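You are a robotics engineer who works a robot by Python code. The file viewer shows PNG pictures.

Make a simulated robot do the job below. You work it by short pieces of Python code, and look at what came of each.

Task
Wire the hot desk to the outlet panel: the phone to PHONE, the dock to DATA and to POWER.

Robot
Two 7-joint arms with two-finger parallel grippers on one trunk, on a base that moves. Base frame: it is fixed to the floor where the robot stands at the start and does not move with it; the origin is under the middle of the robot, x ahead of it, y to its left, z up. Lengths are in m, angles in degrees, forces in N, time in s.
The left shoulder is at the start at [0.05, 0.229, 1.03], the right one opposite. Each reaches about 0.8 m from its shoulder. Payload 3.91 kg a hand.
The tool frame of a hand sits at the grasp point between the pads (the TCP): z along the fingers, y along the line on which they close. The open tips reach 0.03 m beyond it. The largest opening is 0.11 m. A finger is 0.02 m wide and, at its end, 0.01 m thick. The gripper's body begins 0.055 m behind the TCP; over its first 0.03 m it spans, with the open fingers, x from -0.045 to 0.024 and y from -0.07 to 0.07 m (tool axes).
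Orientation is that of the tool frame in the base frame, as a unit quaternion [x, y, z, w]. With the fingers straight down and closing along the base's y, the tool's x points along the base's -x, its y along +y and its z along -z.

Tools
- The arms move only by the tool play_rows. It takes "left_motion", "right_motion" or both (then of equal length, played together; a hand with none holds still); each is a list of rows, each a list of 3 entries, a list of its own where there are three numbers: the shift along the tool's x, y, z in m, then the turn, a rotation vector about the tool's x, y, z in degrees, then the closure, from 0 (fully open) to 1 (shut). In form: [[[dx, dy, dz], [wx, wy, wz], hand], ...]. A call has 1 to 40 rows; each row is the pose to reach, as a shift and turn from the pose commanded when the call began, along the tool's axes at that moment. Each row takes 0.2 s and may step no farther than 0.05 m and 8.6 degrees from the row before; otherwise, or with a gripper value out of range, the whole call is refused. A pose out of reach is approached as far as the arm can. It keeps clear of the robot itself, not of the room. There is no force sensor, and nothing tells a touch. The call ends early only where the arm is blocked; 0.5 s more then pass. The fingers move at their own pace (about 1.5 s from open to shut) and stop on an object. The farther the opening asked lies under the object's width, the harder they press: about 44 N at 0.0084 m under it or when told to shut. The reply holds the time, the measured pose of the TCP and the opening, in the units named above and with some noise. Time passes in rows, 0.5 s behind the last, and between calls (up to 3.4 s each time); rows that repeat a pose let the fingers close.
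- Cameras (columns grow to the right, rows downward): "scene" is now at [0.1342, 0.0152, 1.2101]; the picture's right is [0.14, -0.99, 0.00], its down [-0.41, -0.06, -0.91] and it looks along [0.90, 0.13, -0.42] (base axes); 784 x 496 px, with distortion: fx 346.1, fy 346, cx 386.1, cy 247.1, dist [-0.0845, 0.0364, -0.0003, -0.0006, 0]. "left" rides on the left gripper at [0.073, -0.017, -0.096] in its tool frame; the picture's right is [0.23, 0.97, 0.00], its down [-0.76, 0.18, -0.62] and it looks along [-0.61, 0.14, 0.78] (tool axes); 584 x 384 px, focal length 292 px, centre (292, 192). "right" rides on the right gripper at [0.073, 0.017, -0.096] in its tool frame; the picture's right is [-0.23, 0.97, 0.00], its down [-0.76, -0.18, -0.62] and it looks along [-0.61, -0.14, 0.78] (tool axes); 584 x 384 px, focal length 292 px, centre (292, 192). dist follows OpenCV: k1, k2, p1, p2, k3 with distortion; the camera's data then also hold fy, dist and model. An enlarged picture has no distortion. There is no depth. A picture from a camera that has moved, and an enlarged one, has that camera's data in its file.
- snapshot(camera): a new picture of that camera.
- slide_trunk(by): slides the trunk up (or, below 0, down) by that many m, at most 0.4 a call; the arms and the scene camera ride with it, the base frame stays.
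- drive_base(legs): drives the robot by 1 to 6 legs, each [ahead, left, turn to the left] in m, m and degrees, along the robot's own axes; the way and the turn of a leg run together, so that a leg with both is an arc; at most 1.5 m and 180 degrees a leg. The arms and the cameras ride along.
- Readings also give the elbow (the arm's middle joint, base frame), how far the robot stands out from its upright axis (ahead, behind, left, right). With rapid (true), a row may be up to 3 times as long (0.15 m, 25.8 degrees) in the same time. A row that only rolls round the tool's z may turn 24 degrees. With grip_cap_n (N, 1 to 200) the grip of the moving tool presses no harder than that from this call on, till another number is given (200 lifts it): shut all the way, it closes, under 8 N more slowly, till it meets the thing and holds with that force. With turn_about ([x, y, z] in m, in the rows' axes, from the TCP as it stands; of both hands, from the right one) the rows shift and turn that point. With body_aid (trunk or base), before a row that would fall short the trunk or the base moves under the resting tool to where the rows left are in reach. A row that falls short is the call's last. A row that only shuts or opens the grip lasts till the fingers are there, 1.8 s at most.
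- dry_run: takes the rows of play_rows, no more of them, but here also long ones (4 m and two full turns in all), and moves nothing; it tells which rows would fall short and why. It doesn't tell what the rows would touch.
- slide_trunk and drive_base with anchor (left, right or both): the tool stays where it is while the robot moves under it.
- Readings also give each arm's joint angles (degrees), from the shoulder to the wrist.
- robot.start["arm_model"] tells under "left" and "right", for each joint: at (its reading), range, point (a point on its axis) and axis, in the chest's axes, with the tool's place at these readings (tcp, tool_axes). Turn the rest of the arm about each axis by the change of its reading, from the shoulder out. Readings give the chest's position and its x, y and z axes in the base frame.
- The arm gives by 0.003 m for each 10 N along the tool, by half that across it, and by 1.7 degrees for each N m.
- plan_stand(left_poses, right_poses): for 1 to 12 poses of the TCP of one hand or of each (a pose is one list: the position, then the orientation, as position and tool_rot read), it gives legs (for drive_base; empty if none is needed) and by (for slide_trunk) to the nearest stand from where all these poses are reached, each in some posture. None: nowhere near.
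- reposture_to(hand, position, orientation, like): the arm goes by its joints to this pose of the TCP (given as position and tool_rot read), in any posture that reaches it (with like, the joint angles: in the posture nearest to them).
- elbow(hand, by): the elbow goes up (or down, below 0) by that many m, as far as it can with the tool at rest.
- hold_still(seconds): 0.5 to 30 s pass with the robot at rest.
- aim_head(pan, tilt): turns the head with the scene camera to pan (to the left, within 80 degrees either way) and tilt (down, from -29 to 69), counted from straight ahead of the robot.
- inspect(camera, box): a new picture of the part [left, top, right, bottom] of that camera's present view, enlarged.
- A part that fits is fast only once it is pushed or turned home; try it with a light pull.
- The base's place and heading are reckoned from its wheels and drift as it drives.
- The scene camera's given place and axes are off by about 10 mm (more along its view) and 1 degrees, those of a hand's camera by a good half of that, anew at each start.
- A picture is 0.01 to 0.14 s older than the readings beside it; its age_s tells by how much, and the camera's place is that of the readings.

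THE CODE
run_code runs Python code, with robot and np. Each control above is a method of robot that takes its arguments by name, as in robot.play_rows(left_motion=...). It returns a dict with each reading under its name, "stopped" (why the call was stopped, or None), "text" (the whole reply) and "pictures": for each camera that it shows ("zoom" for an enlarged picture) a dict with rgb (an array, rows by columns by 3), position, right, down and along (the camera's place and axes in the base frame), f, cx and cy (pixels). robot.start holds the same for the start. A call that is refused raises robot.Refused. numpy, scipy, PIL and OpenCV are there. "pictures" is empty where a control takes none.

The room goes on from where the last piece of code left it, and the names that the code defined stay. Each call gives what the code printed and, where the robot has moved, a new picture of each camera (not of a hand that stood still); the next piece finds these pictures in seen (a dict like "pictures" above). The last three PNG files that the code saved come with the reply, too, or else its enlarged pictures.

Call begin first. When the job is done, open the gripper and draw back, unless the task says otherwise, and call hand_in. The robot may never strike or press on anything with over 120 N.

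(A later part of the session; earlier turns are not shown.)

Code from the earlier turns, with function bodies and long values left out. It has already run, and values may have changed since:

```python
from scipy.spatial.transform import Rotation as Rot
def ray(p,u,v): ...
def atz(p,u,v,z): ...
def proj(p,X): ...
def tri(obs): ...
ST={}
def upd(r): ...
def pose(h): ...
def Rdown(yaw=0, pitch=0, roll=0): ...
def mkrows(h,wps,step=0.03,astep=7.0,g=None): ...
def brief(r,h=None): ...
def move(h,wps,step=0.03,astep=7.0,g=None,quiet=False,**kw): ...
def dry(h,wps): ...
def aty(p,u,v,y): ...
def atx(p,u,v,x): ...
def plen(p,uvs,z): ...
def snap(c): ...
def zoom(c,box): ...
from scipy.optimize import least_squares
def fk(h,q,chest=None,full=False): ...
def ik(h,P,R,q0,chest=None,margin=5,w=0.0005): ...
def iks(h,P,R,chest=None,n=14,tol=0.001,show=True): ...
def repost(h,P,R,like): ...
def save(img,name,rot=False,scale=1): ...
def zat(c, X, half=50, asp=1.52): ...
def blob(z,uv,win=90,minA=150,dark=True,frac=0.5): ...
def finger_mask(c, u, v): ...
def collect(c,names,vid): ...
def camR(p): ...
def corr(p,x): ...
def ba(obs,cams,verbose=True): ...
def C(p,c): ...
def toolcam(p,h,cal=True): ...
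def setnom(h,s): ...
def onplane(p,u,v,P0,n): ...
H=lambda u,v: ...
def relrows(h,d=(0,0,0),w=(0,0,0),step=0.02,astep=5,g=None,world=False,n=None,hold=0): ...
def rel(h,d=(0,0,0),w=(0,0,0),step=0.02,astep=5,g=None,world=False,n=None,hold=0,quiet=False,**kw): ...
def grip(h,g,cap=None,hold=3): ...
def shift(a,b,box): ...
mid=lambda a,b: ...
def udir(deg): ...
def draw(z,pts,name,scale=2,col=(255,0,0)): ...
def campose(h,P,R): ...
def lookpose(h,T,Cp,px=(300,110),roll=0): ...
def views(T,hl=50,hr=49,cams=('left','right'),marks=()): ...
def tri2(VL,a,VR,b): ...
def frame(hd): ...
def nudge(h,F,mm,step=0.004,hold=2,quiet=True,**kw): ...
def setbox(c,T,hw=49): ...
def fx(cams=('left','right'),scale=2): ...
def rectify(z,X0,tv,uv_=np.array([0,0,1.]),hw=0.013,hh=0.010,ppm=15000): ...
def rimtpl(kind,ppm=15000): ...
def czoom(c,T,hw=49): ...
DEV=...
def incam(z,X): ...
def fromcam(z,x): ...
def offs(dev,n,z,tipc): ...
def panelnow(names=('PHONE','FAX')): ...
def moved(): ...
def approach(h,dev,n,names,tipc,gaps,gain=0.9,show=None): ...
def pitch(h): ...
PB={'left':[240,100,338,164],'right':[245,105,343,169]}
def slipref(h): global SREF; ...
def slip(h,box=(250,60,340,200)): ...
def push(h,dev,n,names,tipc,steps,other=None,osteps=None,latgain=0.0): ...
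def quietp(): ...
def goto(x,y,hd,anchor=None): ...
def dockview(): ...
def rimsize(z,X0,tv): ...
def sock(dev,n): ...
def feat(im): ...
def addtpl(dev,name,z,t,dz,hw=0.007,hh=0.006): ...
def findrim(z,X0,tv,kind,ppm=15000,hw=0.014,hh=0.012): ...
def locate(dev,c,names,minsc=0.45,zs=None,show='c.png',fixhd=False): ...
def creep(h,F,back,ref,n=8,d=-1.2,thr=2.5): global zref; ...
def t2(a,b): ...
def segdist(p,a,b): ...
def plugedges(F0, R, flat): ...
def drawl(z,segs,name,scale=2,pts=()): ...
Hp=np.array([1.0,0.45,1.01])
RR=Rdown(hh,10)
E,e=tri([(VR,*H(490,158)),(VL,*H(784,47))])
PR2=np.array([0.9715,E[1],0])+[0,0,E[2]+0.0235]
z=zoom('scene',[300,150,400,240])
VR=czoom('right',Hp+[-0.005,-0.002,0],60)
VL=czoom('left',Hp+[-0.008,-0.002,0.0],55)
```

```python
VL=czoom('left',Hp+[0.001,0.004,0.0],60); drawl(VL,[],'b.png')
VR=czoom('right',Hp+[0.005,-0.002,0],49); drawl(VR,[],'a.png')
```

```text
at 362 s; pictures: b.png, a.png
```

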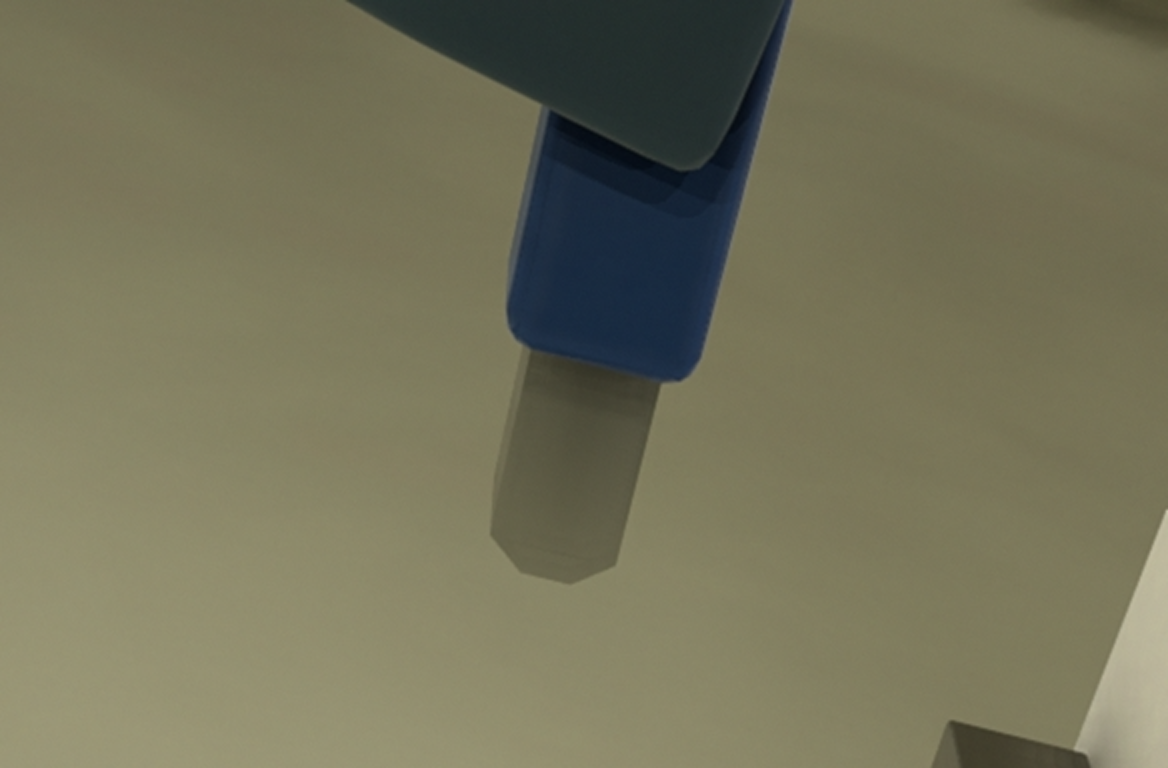

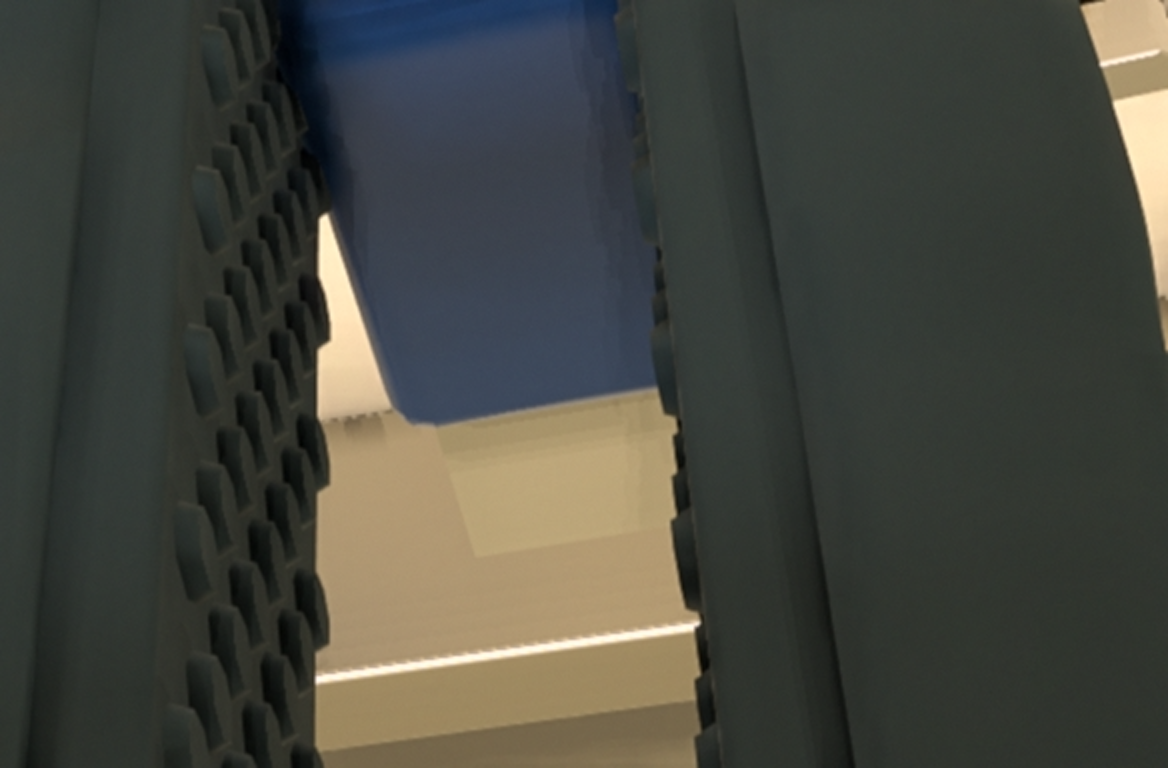

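```python
PW,PHt=0.012,0.008
def fitplug(h,obs,edges,Q0,pit0):
    P,R=pose(h)
    def Rp(x): return R*Rot.from_euler('y',x[3],degrees=True)*Rot.from_quat([0,1,0,0]).inv()   # plug axes: x ahead, y left, z up
    def f(x):
        Rr=Rp(x); res=[]
        for z,uv,(sy,sz) in obs: res+=list(proj(z,x[:3]+Rr.apply([0,sy*PW/2,sz*PHt/2]))-H(*uv))
        for z,uv,(sy,sz) in edges:
            a=proj(z,x[:3]+Rr.apply([0,sy*PW/2,sz*PHt/2])); b=proj(z,x[:3]+Rr.apply([-0.01,sy*PW/2,sz*PHt/2])); d=(b-a)/np.linalg.norm(b-a); q=np.array(H(*uv))-a
            res.append(d[0]*q[1]-d[1]*q[0])
        return np.array(res)
    s=least_squares(f,np.r_[Q0,pit0],x_scale=[1e-3]*3+[1]); x=s.x
    print('Q',x[:3],'in tool',R.inv().apply(x[:3]-P),'grip pitch',x[3],'res',s.fun.round(1))
    return x[:3],Rp(x),x[3]
Qc,Rpl,gp=fitplug('right',[(VL,(491,535),(1,1)),(VL,(615,566),(1,-1)),(VR,(476,557),(-1,1))],[(VL,(660,385),(1,-1))],Hp+[0.01,0,0],10)
print(Rpl.as_euler('ZYX',degrees=True))
# body's lower near edge gives the pitch over a longer base
a=aty(VL,*H(702,360),Qc[1]+0.0065); b=aty(VL,*H(792,5),Qc[1]+0.0065); print(a,b,np.degrees(np.arctan2(a[2]-b[2],a[0]-b[0])))
print('tip end',aty(VL,*H(545,578),Qc[1]+0.0042),'body front',aty(VL,*H(600,366),Qc[1]+0.0065))
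```

```text
Q [1.0111 0.4474 1.0098] in tool [-0.0341  0.0001  0.0312] grip pitch 10.514053516910696 res [-2.2  1.  -0.8  0.8 -1.  -3.   0.7]
[0.1252 0.644  0.1043]
[0.9979 0.4539 1.0039] [0.9791 0.4539 1.0041] -0.7237795850019703
tip end [1.0133 0.4516 1.0096] body front [0.9997 0.4539 1.0096]
at 362 s; pictures: none, as the robot has not moved
```

```python
def settip(z,uv,sgn,Qc,Rpl):
    X=Qc+Rpl.apply([0,sgn[0]*PW/2,sgn[1]*PHt/2]); o,d=ray(z,*H(*uv)); X2=o+d*((X-o)@d)
    return incam(z,Qc+(X2-X)+Rpl.apply([0.002,0,0]))
TIPC=settip(VR,(476,557),(-1,1),Qc,Rpl); P,R=pose('right'); TIPT=R.inv().apply(Qc+Rpl.apply([0.002,0,0])-P); print(TIPC,TIPT)
w=[([1.07,0.62,1.01],Rdown(-50,20,-40)),([1.12,0.60,0.96],Rdown(-98,28))]
dry('left',w); r=move('left',w,g=1.0)
DEV['panel']['o']=np.array([0.9675,0.3115,0.8]); DEV['panel']['hd']=-8.2
FP=frame(-8.2); Ri=Rdown(-8.2,gp+0.7); Pi=sock('panel','DATA')-FP[0]*0.04-Ri.apply(TIPT)
w=[([0.93,0.48,0.97],Ri),(Pi+[-0.005,0,0.06],Ri),(Pi,Ri)]
dry('right',w+[(Pi+FP[0]*0.06,Ri)]); r=move('right',w,step=0.012)
```

```text
[0.0116 0.0081 0.1658] [-0.036   0.0001  0.0315]
every row is in reach
left [1.1217, 0.6003, 0.9586] [0.734, 0.634, -0.181, 0.161] w 0.0004 q [74.6, 32.8, -55.3, 53.7, 91.9, -99.0, -81.3] el [0.8413, 0.7286, 1.0732]
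t 366.7 stopped None base [0.547, 0.3344, 2.5] chest [0.5448, 0.3343, 1.1308]
every row is in reach
right [0.9208, 0.5315, 0.8202] [0.071, 0.992, -0.008, 0.101] w 0.0134 q [86.2, -21.9, -110.8, 68.6, 81.9, -73.4, 104.8] el [0.8779, 0.2497, 1.1041]
t 371.5 stopped None base [0.547, 0.3344, 2.5] chest [0.5447, 0.3344, 1.1309]
at 372 s; pictures: scene, right, left
```

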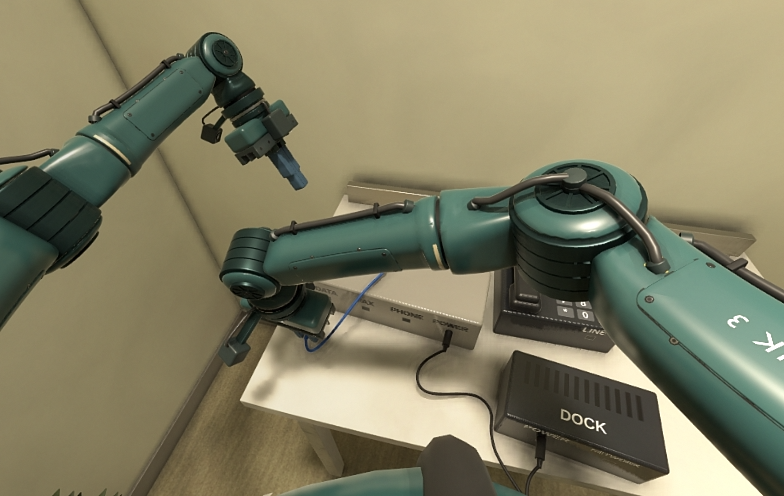

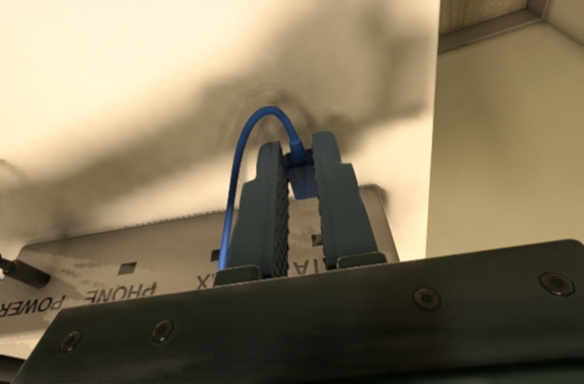

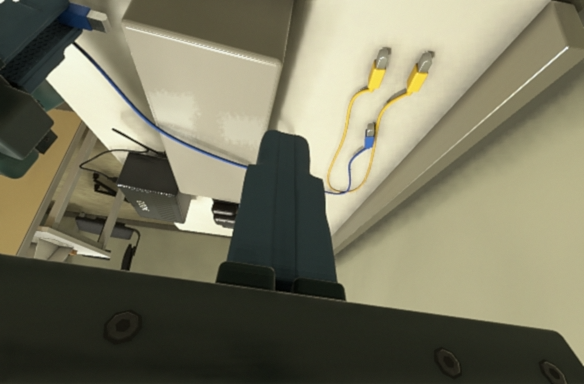

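```python
r=upd(robot.drive_base(legs=[[0,0.005,3.5]],anchor='both')); brief(r)
r=nudge('right',FP,[20,-2,2],step=0.004); brief(r,'right')
try:
    zs=locate('panel','right',['PHONE','FAX','DATA'],minsc=0.3); print(offs('panel','DATA',zs['PHONE'],TIPC))
except RuntimeError as e: print(e)
z=czoom('right',sock('panel','DATA')); draw(z,[sock('panel','DATA'),fromcam(z,TIPC)],'a.png')
```

```text
left [1.1224, 0.6019, 0.9597] [0.733, 0.636, -0.182, 0.161] w 0.0004 q [77.5, 25.7, -57.5, 46.8, 91.4, -99.0, -83.8] el [0.8381, 0.7173, 1.0786]
right [0.9215, 0.5322, 0.8221] [0.074, 0.992, -0.007, 0.1] w 0.0134 q [86.9, -16.9, -110.6, 73.6, 81.2, -73.6, 108.6] el [0.8941, 0.2556, 1.1076]
t 372.8 stopped None base [0.5414, 0.3396, 5.9] chest [0.5452, 0.3393, 1.1304]
right [0.9402, 0.5268, 0.8236] [0.074, 0.992, -0.007, 0.1] w 0.0134 q [86.7, -15.6, -110.2, 71.4, 81.5, -73.4, 105.2] el [0.8991, 0.2496, 1.1082]
t 374.5 stopped None base [0.5414, 0.3396, 5.9] chest [0.5452, 0.3394, 1.1304]
panel [0.9649 0.3108 0.8017] -8.51 [('PHONE', 0.91), ('FAX', 0.68), ('DATA', 0.63)] res [ 0.3  0.  -0.5 -0.3  0.3  0.2]
[14.2453  1.6623  0.2233]
at 375 s; pictures: scene, right, c.png, a.png
```

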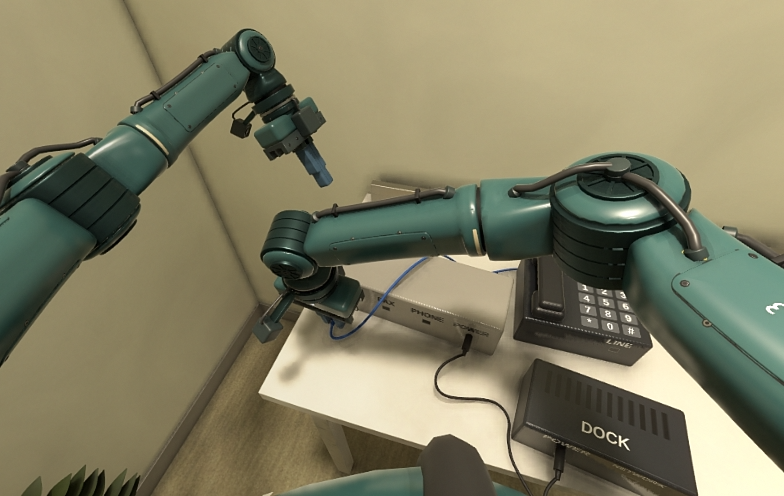

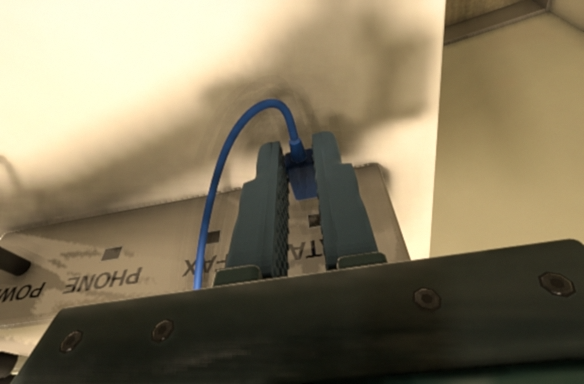

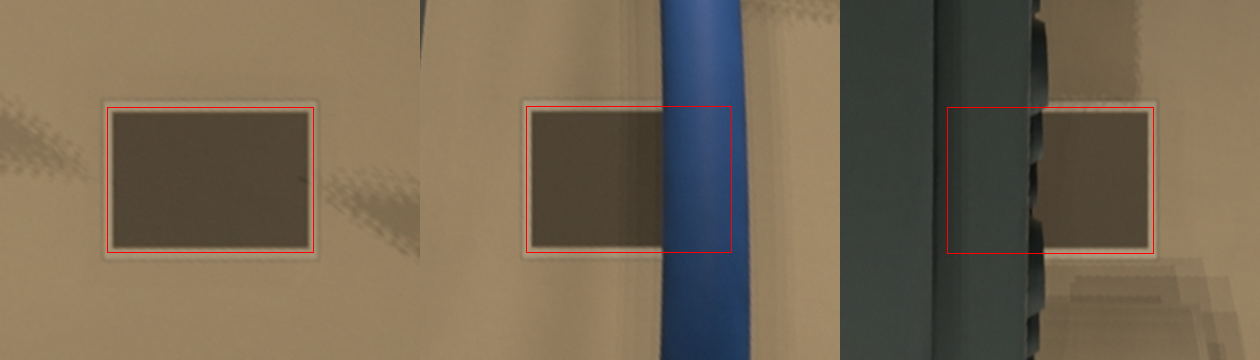

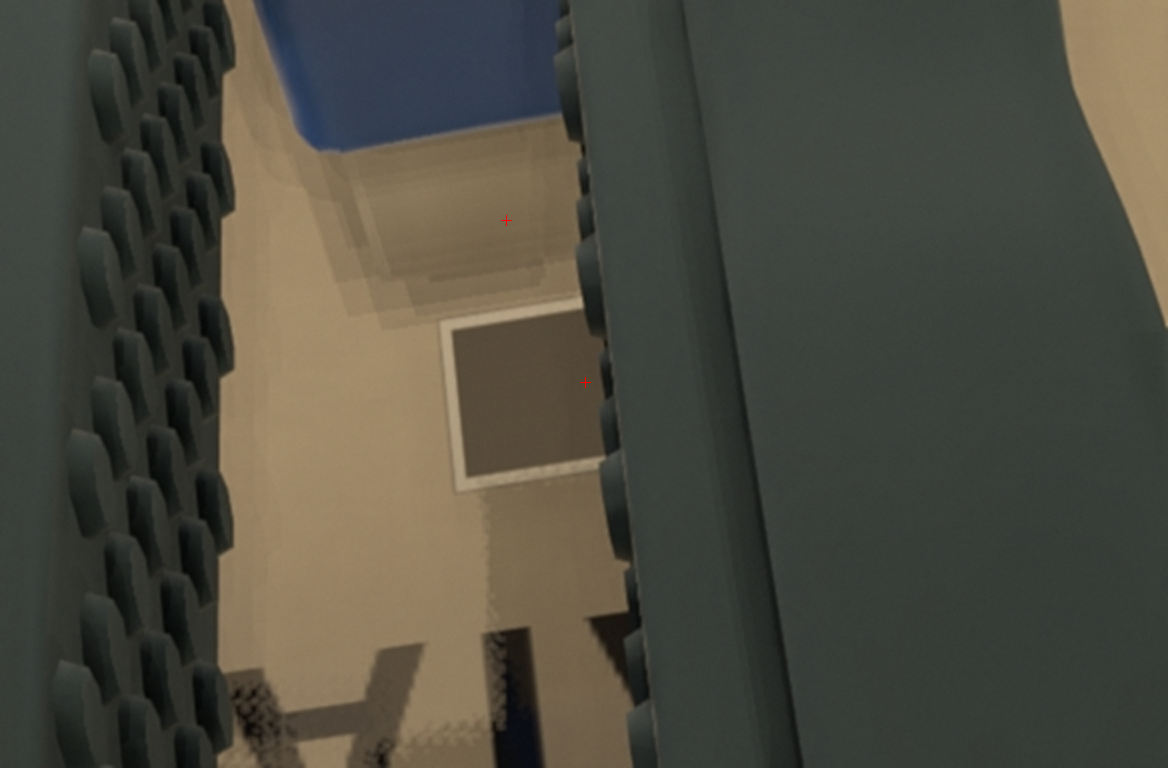

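```python
hd=DEV['panel']['hd']; FP=frame(hd)
back=sock('panel','DATA')+FP[0]*0.11
Rb=Rdown(hd-90,28,-5); step_=back+FP[0]*(0.0165+0.006)+FP[1]*0.004; step_[2]=0.803
Pb=step_-Rb.apply([0,0,0.01]); print(Pb)
dry('left',[(Pb+[0.003,0,0.06],Rb),(Pb,Rb)])
r=move('left',[(Pb+[0.003,0,0.06],Rb)],step=0.015)
RG=C(snap('left'),'left')
draw(RG,[back+FP[1]*t+[0,0,dz] for t in(-0.1,-0.05,0,0.045) for dz in(-0.038,0.035)]+[step_],'a.png')
```

```text
[1.1292 0.5083 0.8118]
every row is in reach
left [1.1313, 0.5082, 0.8706] [0.727, 0.64, -0.213, 0.126] w 0.0004 q [73.1, 10.4, -60.0, 32.8, 87.3, -92.5, -84.6] el [0.8613, 0.6407, 1.0497]
t 377.0 stopped None base [0.5414, 0.3396, 5.9] chest [0.5452, 0.3393, 1.1304]
at 377 s; pictures: scene, left, a.png
```

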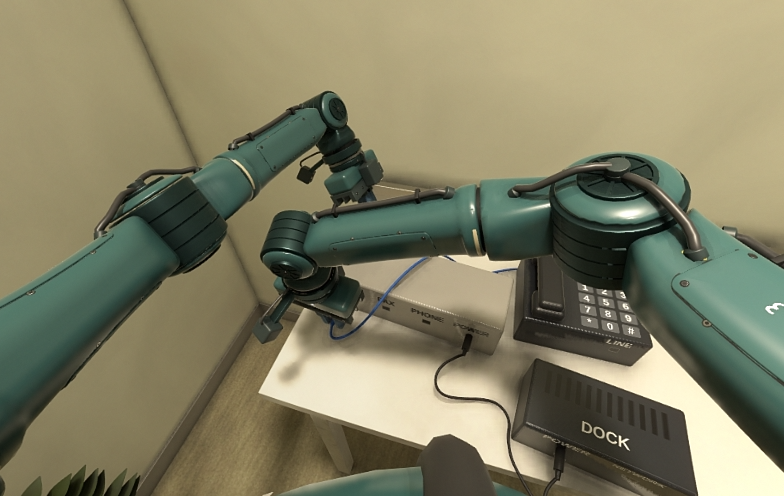

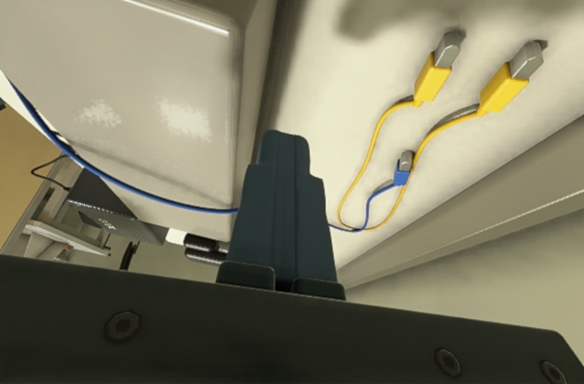

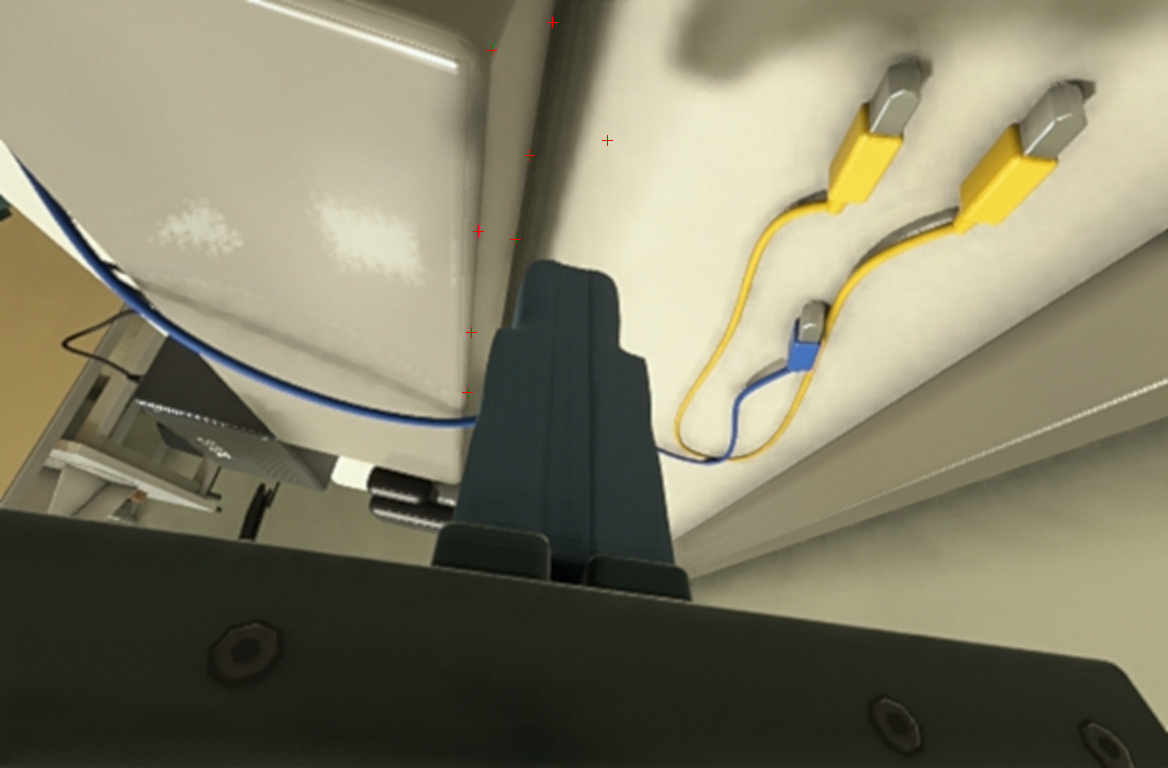

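```python
def armpts(h,q=None):
    return fk(h,ST[h+'_joint angles'] if q is None else q,None,True)[2]
pr=armpts('right'); pl=armpts('left'); print('now',pl[1],pl[3],pl[5],pr[5],segdist(pr[5],pl[3],pl[5]))
for pt,rl in((28,-5),(36,-4),(42,-3)):
    Rb2=Rdown(hd-90,pt,rl); Pb2=step_-Rb2.apply([0,0,0.01])
    q,e=ik('left',Pb2,Rb2,ST['left_joint angles']); pl=armpts('left',q); print(pt,q.round(),round(e,4),pl[3],pl[5],segdist(pr[5]+FP[0]*0.03,pl[3],pl[5]))
```

```text
now [0.5711 0.5723 1.1304] [0.8631 0.642  1.0504] [1.1599 0.596  1.0382] [0.9044 0.5322 1.0085] 0.10953781448034583
28 [ 71.   7. -68.  23.  93. -86. -92.] 0.0 [0.8634 0.6221 1.0378] [1.1569 0.5943 0.9789] 0.08831048022934077
36 [  70.    5.  -58.   15.   92.  -87. -100.] 0.0 [0.8645 0.6119 1.0361] [1.1563 0.6183 0.9644] 0.08631433042093159
42 [  71.    3.  -62.    8.  102.  -88. -106.] 0.0021 [0.8665 0.6042 1.0397] [1.1525 0.6346 0.9523] 0.08414254674984437
at 377 s; pictures: none, as the robot has not moved
```

```python
r=upd(robot.drive_base(legs=[[0.012,0.0,0]],anchor='both')); brief(r)
zs=locate('panel','right',['PHONE','FAX','DATA'],minsc=0.3); print(offs('panel','DATA',zs['PHONE'],TIPC))
hd=DEV['panel']['hd']; FP=frame(hd); back=sock('panel','DATA')+FP[0]*0.11
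Rb=Rdown(hd-90,28,-3); step_=back+FP[0]*(0.0165+0.005)+FP[1]*0.004; step_[2]=0.820
Pb=step_-Rb.apply([0,0,0.01])
q,e=ik('left',Pb,Rb,ST['left_joint angles']); pl=armpts('left',q); pr=armpts('right'); print(q.round(),e,pl[3],segdist(pr[5],pl[3],pl[5]),segdist(pr[5]+FP[0]*0.03,pl[3],pl[5]))
r=move('left',[(Pb+[0.002,0,0.03],Rb),(Pb,Rb)],step=0.008)
pl=armpts('left'); print(segdist(pr[5],pl[3],pl[5]))
z=zoom('scene',[130,130,370,330]); save(z,'a.png')
```

```text
left [1.1312, 0.5079, 0.8707] [0.727, 0.641, -0.212, 0.126] w 0.0004 q [70.7, 13.9, -59.6, 41.4, 87.3, -92.4, -80.2] el [0.8668, 0.6648, 1.0408]
right [0.9396, 0.5266, 0.8236] [0.074, 0.992, -0.007, 0.1] w 0.0134 q [86.9, -15.4, -110.1, 74.1, 80.8, -73.8, 107.7] el [0.9105, 0.2489, 1.1062]
t 378.0 stopped None base [0.5545, 0.3401, 5.9] chest [0.5556, 0.3411, 1.1308]
panel [0.9649 0.3112 0.8013] -8.39 [('PHONE', 0.91), ('FAX', 0.68), ('DATA', 0.62)] res [ 0.3 -0.  -0.6 -0.3  0.3  0.2]
[14.787   1.8799 -0.0715]
[ 71.  16. -73.  42.  98. -82. -83.] 7.809017741062106e-07 [0.861  0.6714 1.0364] 0.12462508670371342 0.12091589308823965
left [1.1272, 0.5106, 0.8319] [0.731, 0.638, -0.199, 0.139] w 0.0004 q [66.4, 14.6, -59.6, 42.5, 85.4, -87.5, -82.6] el [0.8565, 0.6622, 1.0148]
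t 379.8 stopped None base [0.5545, 0.3401, 5.9] chest [0.5557, 0.3412, 1.1308]
0.11819980939845799
at 380 s; pictures: scene, left, c.png, a.png
```

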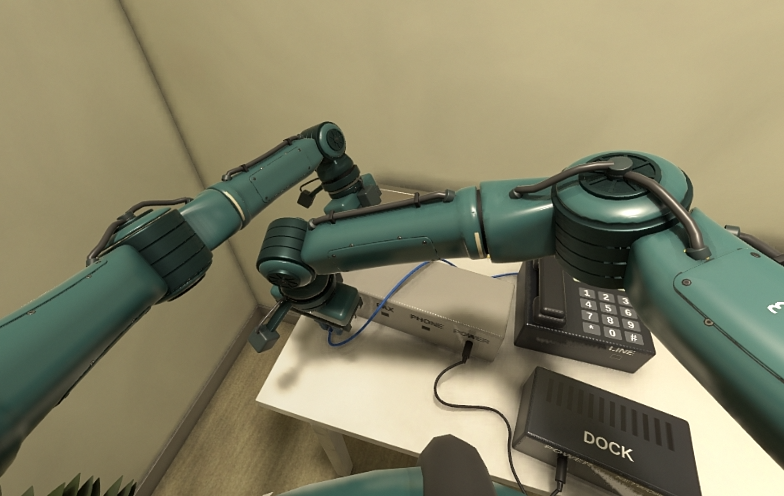

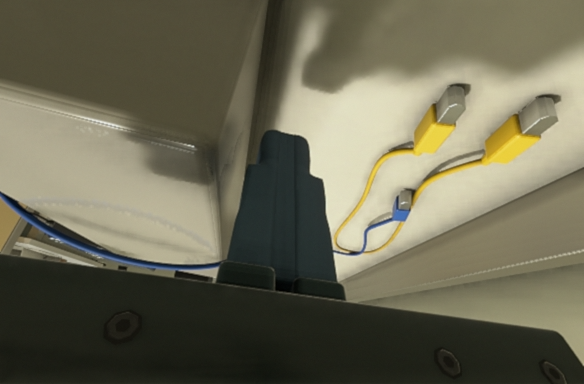

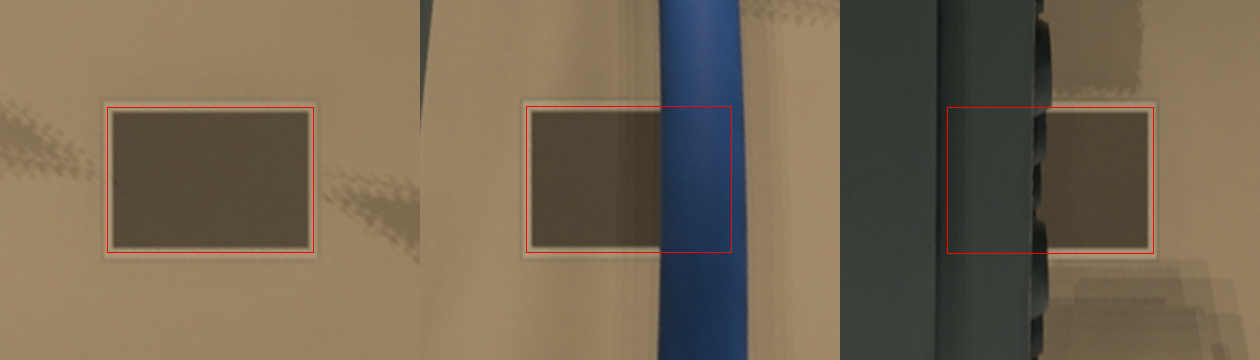

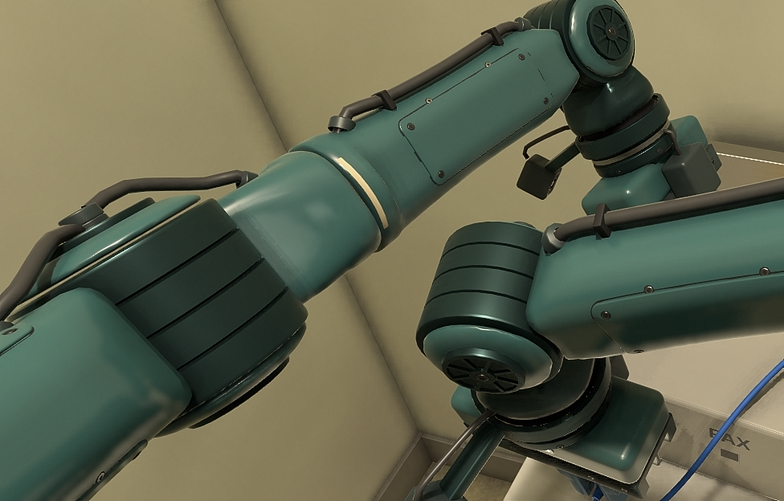

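```python
creep('left',FP,back,sock('panel','PHONE'),n=10,thr=2.0)
P,R=pose('right'); print('yaw',np.degrees(np.arctan2(*(-R.as_matrix()[[1,0],0]))),'roll',np.degrees(np.arcsin(R.as_matrix()[2,1])),'pitch',pitch('right'))
PN=['PHONE','FAX']
o,zs=approach('right','panel','DATA',PN+['DATA'],TIPC,[8,4.5])
o,zs=approach('right','panel','DATA',PN,TIPC,[2],show='c.png')
z=czoom('right',sock('panel','DATA')); draw(z,[sock('panel','DATA'),fromcam(z,TIPC)],'a.png')
```

```text
0 [21.1  9.3 29.5] 27.91 [ 0.05 -0.05]
1 [18.6  9.1 29. ] 27.91 [ 0.05 -0.08]
2 [19.   8.8 29.8] 27.91 [ 0.   -0.05]
3 [17.4 10.  28.2] 27.91 [ 0.06 -0.01]
4 [16.8  8.4 29.7] 27.91 [ 0.11 -0.  ]
5 [14.2  8.8 29.1] 27.91 [-0.16 -0.16]
6 [14.2  8.7 29. ] 27.91 [-1.2  -0.03]
7 [13.7  8.7 29.1] 27.99 [-3.91  0.11]
yaw -8.537733433451614 roll 0.052275243290508054 pitch 11.508774518370602
panel [0.965  0.311  0.8013] -8.27 [('PHONE', 0.92), ('FAX', 0.67), ('DATA', 0.64)] res [ 0.3 -0.  -0.5 -0.2  0.3  0.2]
  off [14.1292  1.611   0.3707]
panel [0.9648 0.3119 0.8003] -8.28 [('PHONE', 0.88), ('FAX', 0.68), ('DATA', 0.5)] res [ 0.3 -0.2 -0.6  0.1  0.3  0.1]
  off [ 8.5589 -0.5197  0.0595]
panel [0.9663 0.3115 0.7994] -8.26 [('PHONE', 0.88), ('FAX', 0.72)] res [-0.  0.  0. -0.]
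  off [ 3.9497  0.7382 -0.0811]
panel [0.9663 0.3115 0.7995] -8.26 [('PHONE', 0.87), ('FAX', 0.71)] res [ 0. -0. -0.  0.]
  off [ 3.9323  0.7568 -0.0682]
panel [0.9661 0.312  0.8004] -8.18 [('PHONE', 0.85), ('FAX', 0.72)] res [ 0. -0. -0.  0.]
  off [ 2.0262  0.0628 -0.4888]
at 389 s; pictures: scene, right, left, c.png, a.png
```

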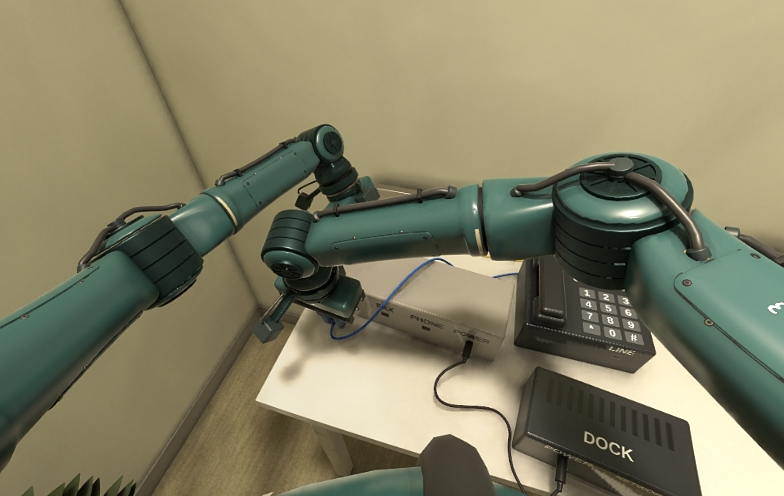

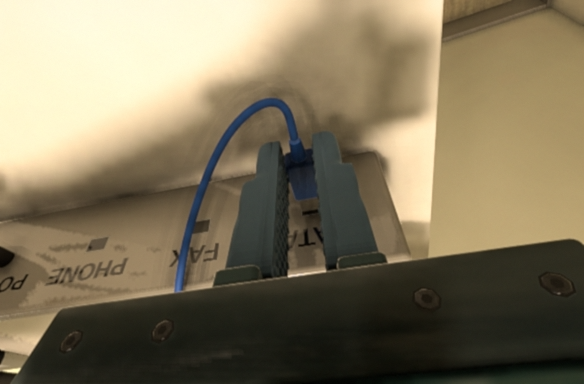

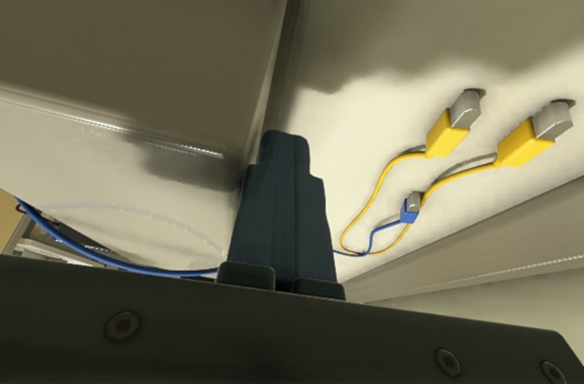

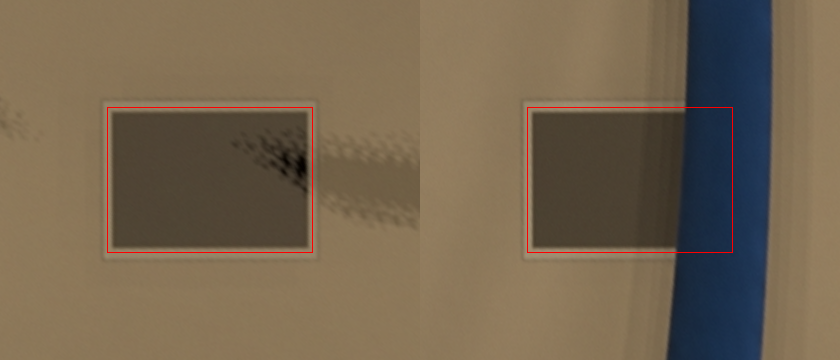

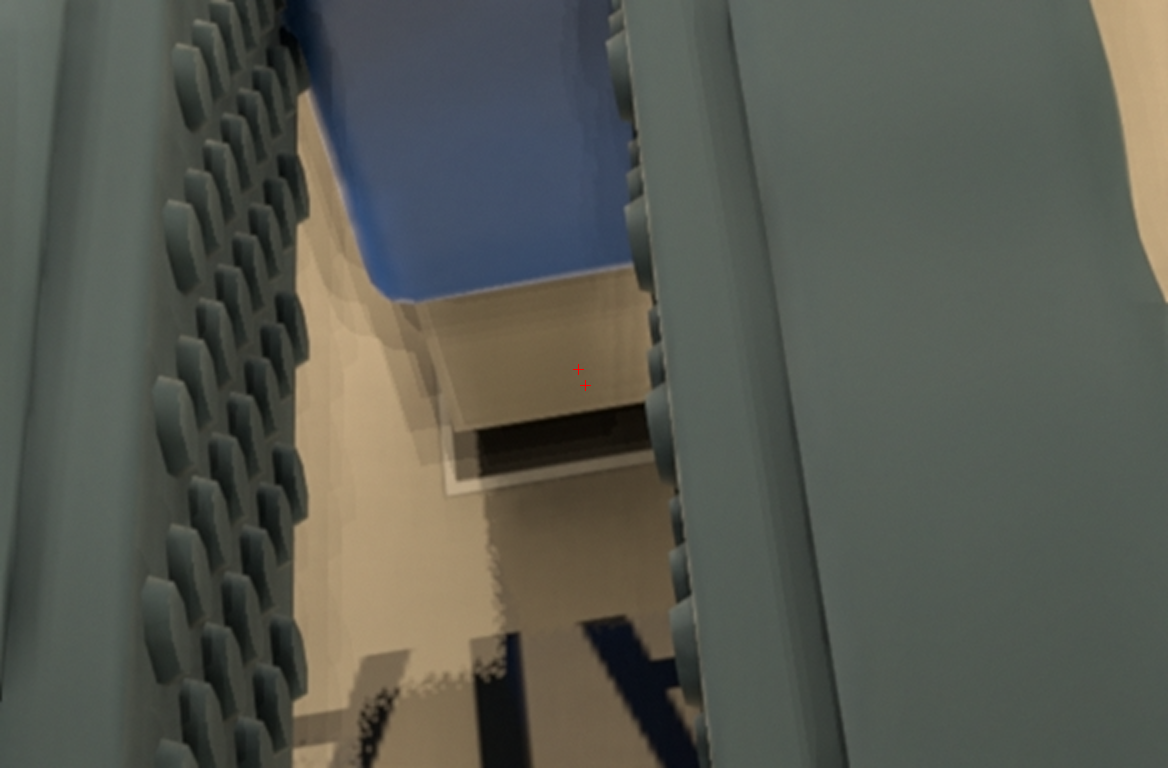

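```python
PB['right']=[252,130,350,194]
SB={'left':(250,60,340,200),'right':(235,90,340,260)}
def slip(h): return shift(SREF,zoom(h,PB[h]),SB[h])[0]
r=rel('right',w=[0,0,-0.3],quiet=True,turn_about=TIPT.tolist())
o,zs=approach('right','panel','DATA',PN,TIPC,[1.2])
slipref('right'); save(SREF,'b.png')
o=push('right','panel','DATA',PN,TIPC,[[2,o[1],o[2]],2,2,2],other='left',osteps=[0,0,0.5,0.5])
z=czoom('right',sock('panel','DATA')); draw(z,[sock('panel','DATA'),fromcam(z,TIPC)],'a.png')
```

```text
panel [0.9662 0.3119 0.8005] -8.17 [('PHONE', 0.87), ('FAX', 0.72)] res [-0.  0.  0. -0.]
  off [ 1.9049  0.0694 -0.563 ]
panel [0.9655 0.3113 0.8006] -8.19 [('PHONE', 0.83), ('FAX', 0.7)] res [ 0. -0. -0.  0.]
  off [-0.0133 -0.5463  0.643 ]
[ 2.     -0.5463  0.643 ] off [-0.98  0.59  0.02] hd -8.26 sock [911.  656.8 800.5] pitch 11.4 slip [ 0.04 -0.08] other [1035.3  663.9  830.4] 27.99 
[2. 0. 0.] off [-2.14  0.12 -0.54] hd -8.33 sock [911.4 657.5 800.9] pitch 11.4 slip [ 0.04 -0.09] other [1035.2  663.9  830.5] 27.99 
[2. 0. 0.] off [-3.64  0.16 -0.36] hd -8.28 sock [910.9 657.4 800.2] pitch 11.27 slip [ 0.04 -0.08] other [1035.1  663.9  830.5] 28.01 
[2. 0. 0.] off [-6.84  0.1  -0.15] hd -8.05 sock [909.1 657.6 801.5] pitch 11.16 slip [ 0.   -0.06] other [1035.   664.   830.5] 27.90
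at 394 s; pictures: scene, right, b.png, a.png
```

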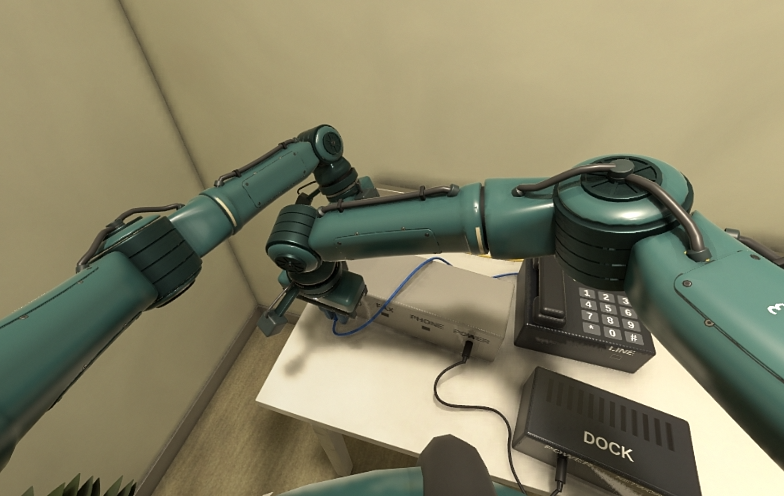

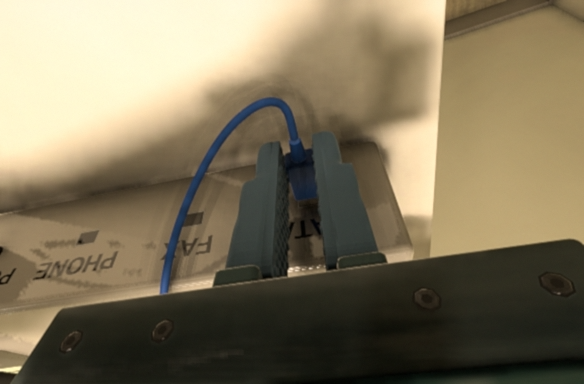

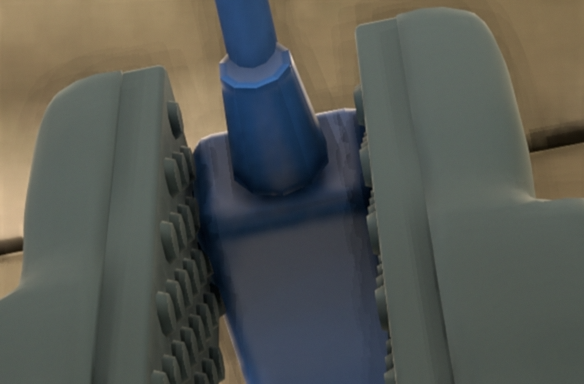

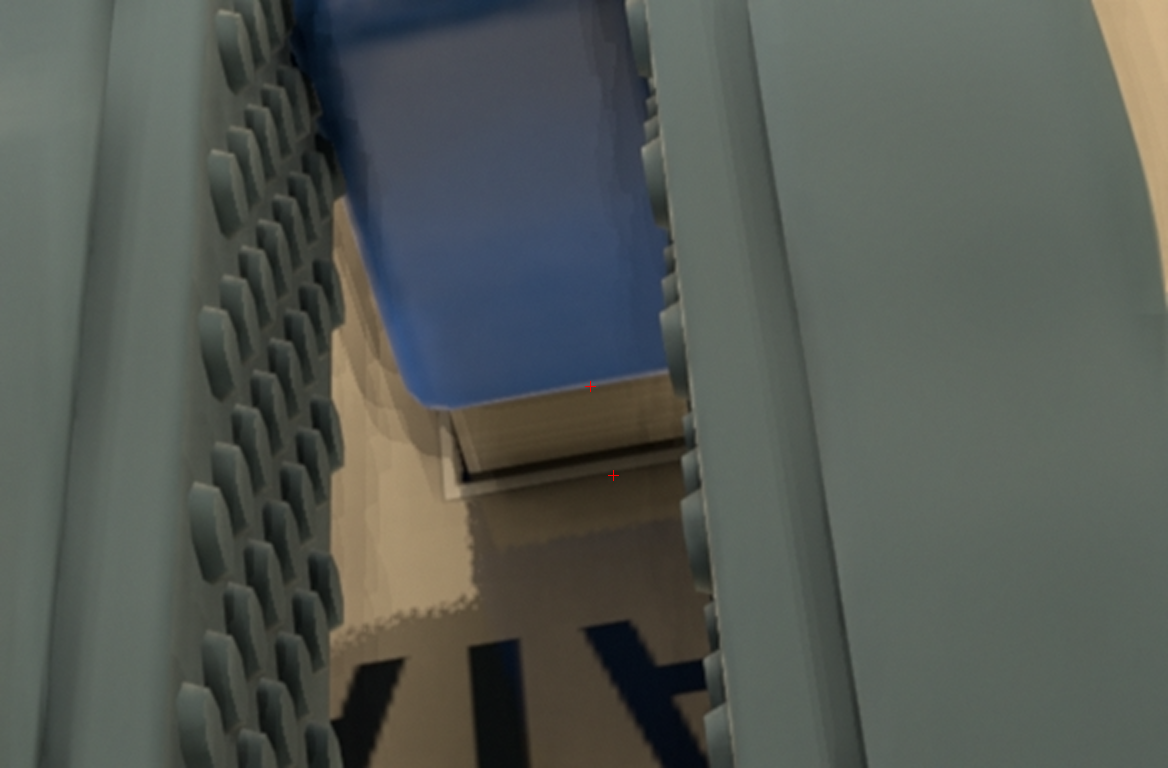

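```python
o=push('right','panel','DATA',PN,TIPC,[2,2,2,2,2,2],other='left',osteps=[0.5,0.5,0.5,0.7,0.7,0.7])
z=czoom('right',sock('panel','DATA')); draw(z,[sock('panel','DATA'),fromcam(z,TIPC)],'a.png')
```

```text
[2. 0. 0.] off [-7.22 -0.04 -0.23] hd -8.06 sock [912.1 654.8 801.5] pitch 11.05 slip [ 0.   -0.06] other [1036.6  661.4  830.5] 27.90 
[2. 0. 0.] off [-7.91 -0.05 -0.21] hd -8.1 sock [911.9 654.1 800.8] pitch 10.93 slip [ 0.05 -0.1 ] other [1037.2  663.6  830.7] 27.82 
[2. 0. 0.] off [-8.22 -0.09 -0.28] hd -8.11 sock [912.2 655.5 801.1] pitch 10.81 slip [ 0.04 -0.11] other [1037.3  663.6  830.7] 27.83 
[2. 0. 0.] off [-11.99  -0.03  -0.5 ] hd -8.08 sock [912.3 654.2 799.7] pitch 10.81 slip [0.   0.17] other [1036.8  663.8  830.7] 27.97 
[2. 0. 0.] off [-12.69   0.07  -0.31] hd -8.03 sock [912.1 654.  801.4] pitch 10.82 slip [-0.13  0.26] other [1036.7  663.8  830.8] 27.96 
[2. 0. 0.] off [-12.62  -0.01  -0.39] hd -7.8 sock [911.1 655.6 800.7] pitch 10.72 slip [-0.26  0.33] other [1036.6  662.3  831.7] 27.96
at 400 s; pictures: scene, right, a.png
```

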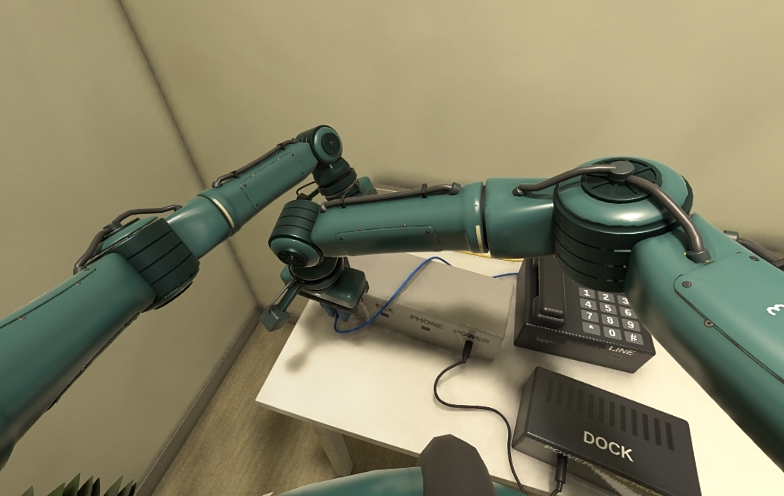

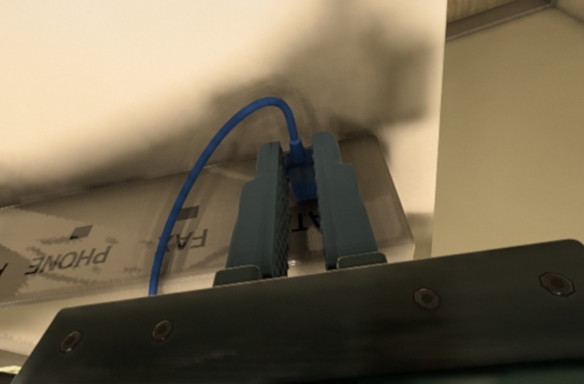

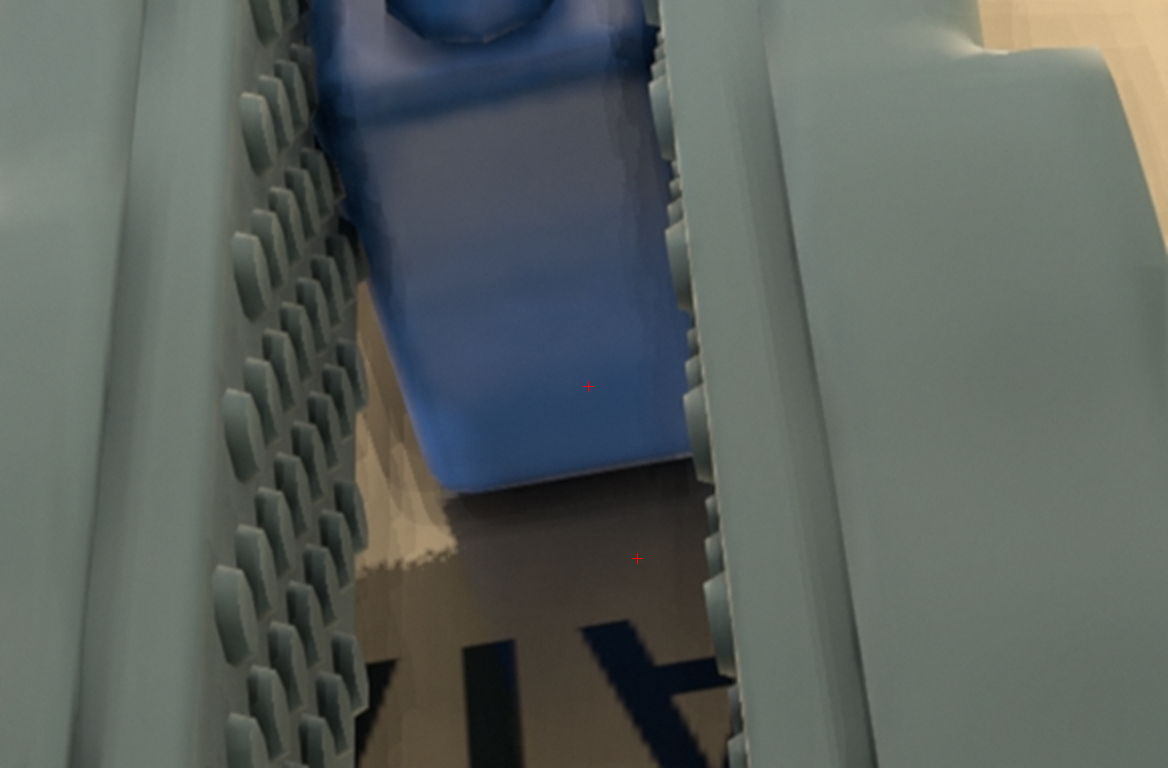

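```python
o=push('right','panel','DATA',PN,TIPC,[-3,-3,-1.5,-1.5,-1.5,-1.5],other='left',osteps=[-3,-3,-5,0,0,0])
```

```text
[-3.  0.  0.] off [-12.58  -0.04  -0.45] hd -7.76 sock [914.3 650.8 801.2] pitch 10.95 slip [-0.16  0.28] other [1039.3  657.9  831.6] 27.81 
[-3.  0.  0.] off [-12.83   0.12  -0.28] hd -7.78 sock [914.2 651.1 801.6] pitch 11.28 slip [-0.06  0.14] other [1038.8  658.1  829.5] 27.77 
[-1.5  0.   0. ] off [-12.84   0.15  -0.26] hd -7.78 sock [914.2 651.1 801.6] pitch 11.4 slip [-0.11  0.15] other [1044.4  659.2  830. ] 27.77 
[-1.5  0.   0. ] off [-12.84   0.19  -0.26] hd -7.75 sock [913.9 651.9 801.4] pitch 11.62 slip [-0.11  0.12] other [1044.7  659.1  830.1] 27.77 
[-1.5  0.   0. ] off [-12.97   0.29  -0.13] hd -7.68 sock [913.5 652.  801. ] pitch 11.74 slip [-0.15  0.15] other [1044.7  659.2  830. ] 27.77 
[-1.5  0.   0. ] off [-12.64   0.25  -0.29] hd -7.3 sock [912.2 650.  800.7] pitch 11.74 slip [-0.18  0.23] other [1044.7  659.2  829.9] 27.77
at 407 s; pictures: scene, left, 1103_zoom.png, 1105_zoom.png, 1106_zoom.png
```

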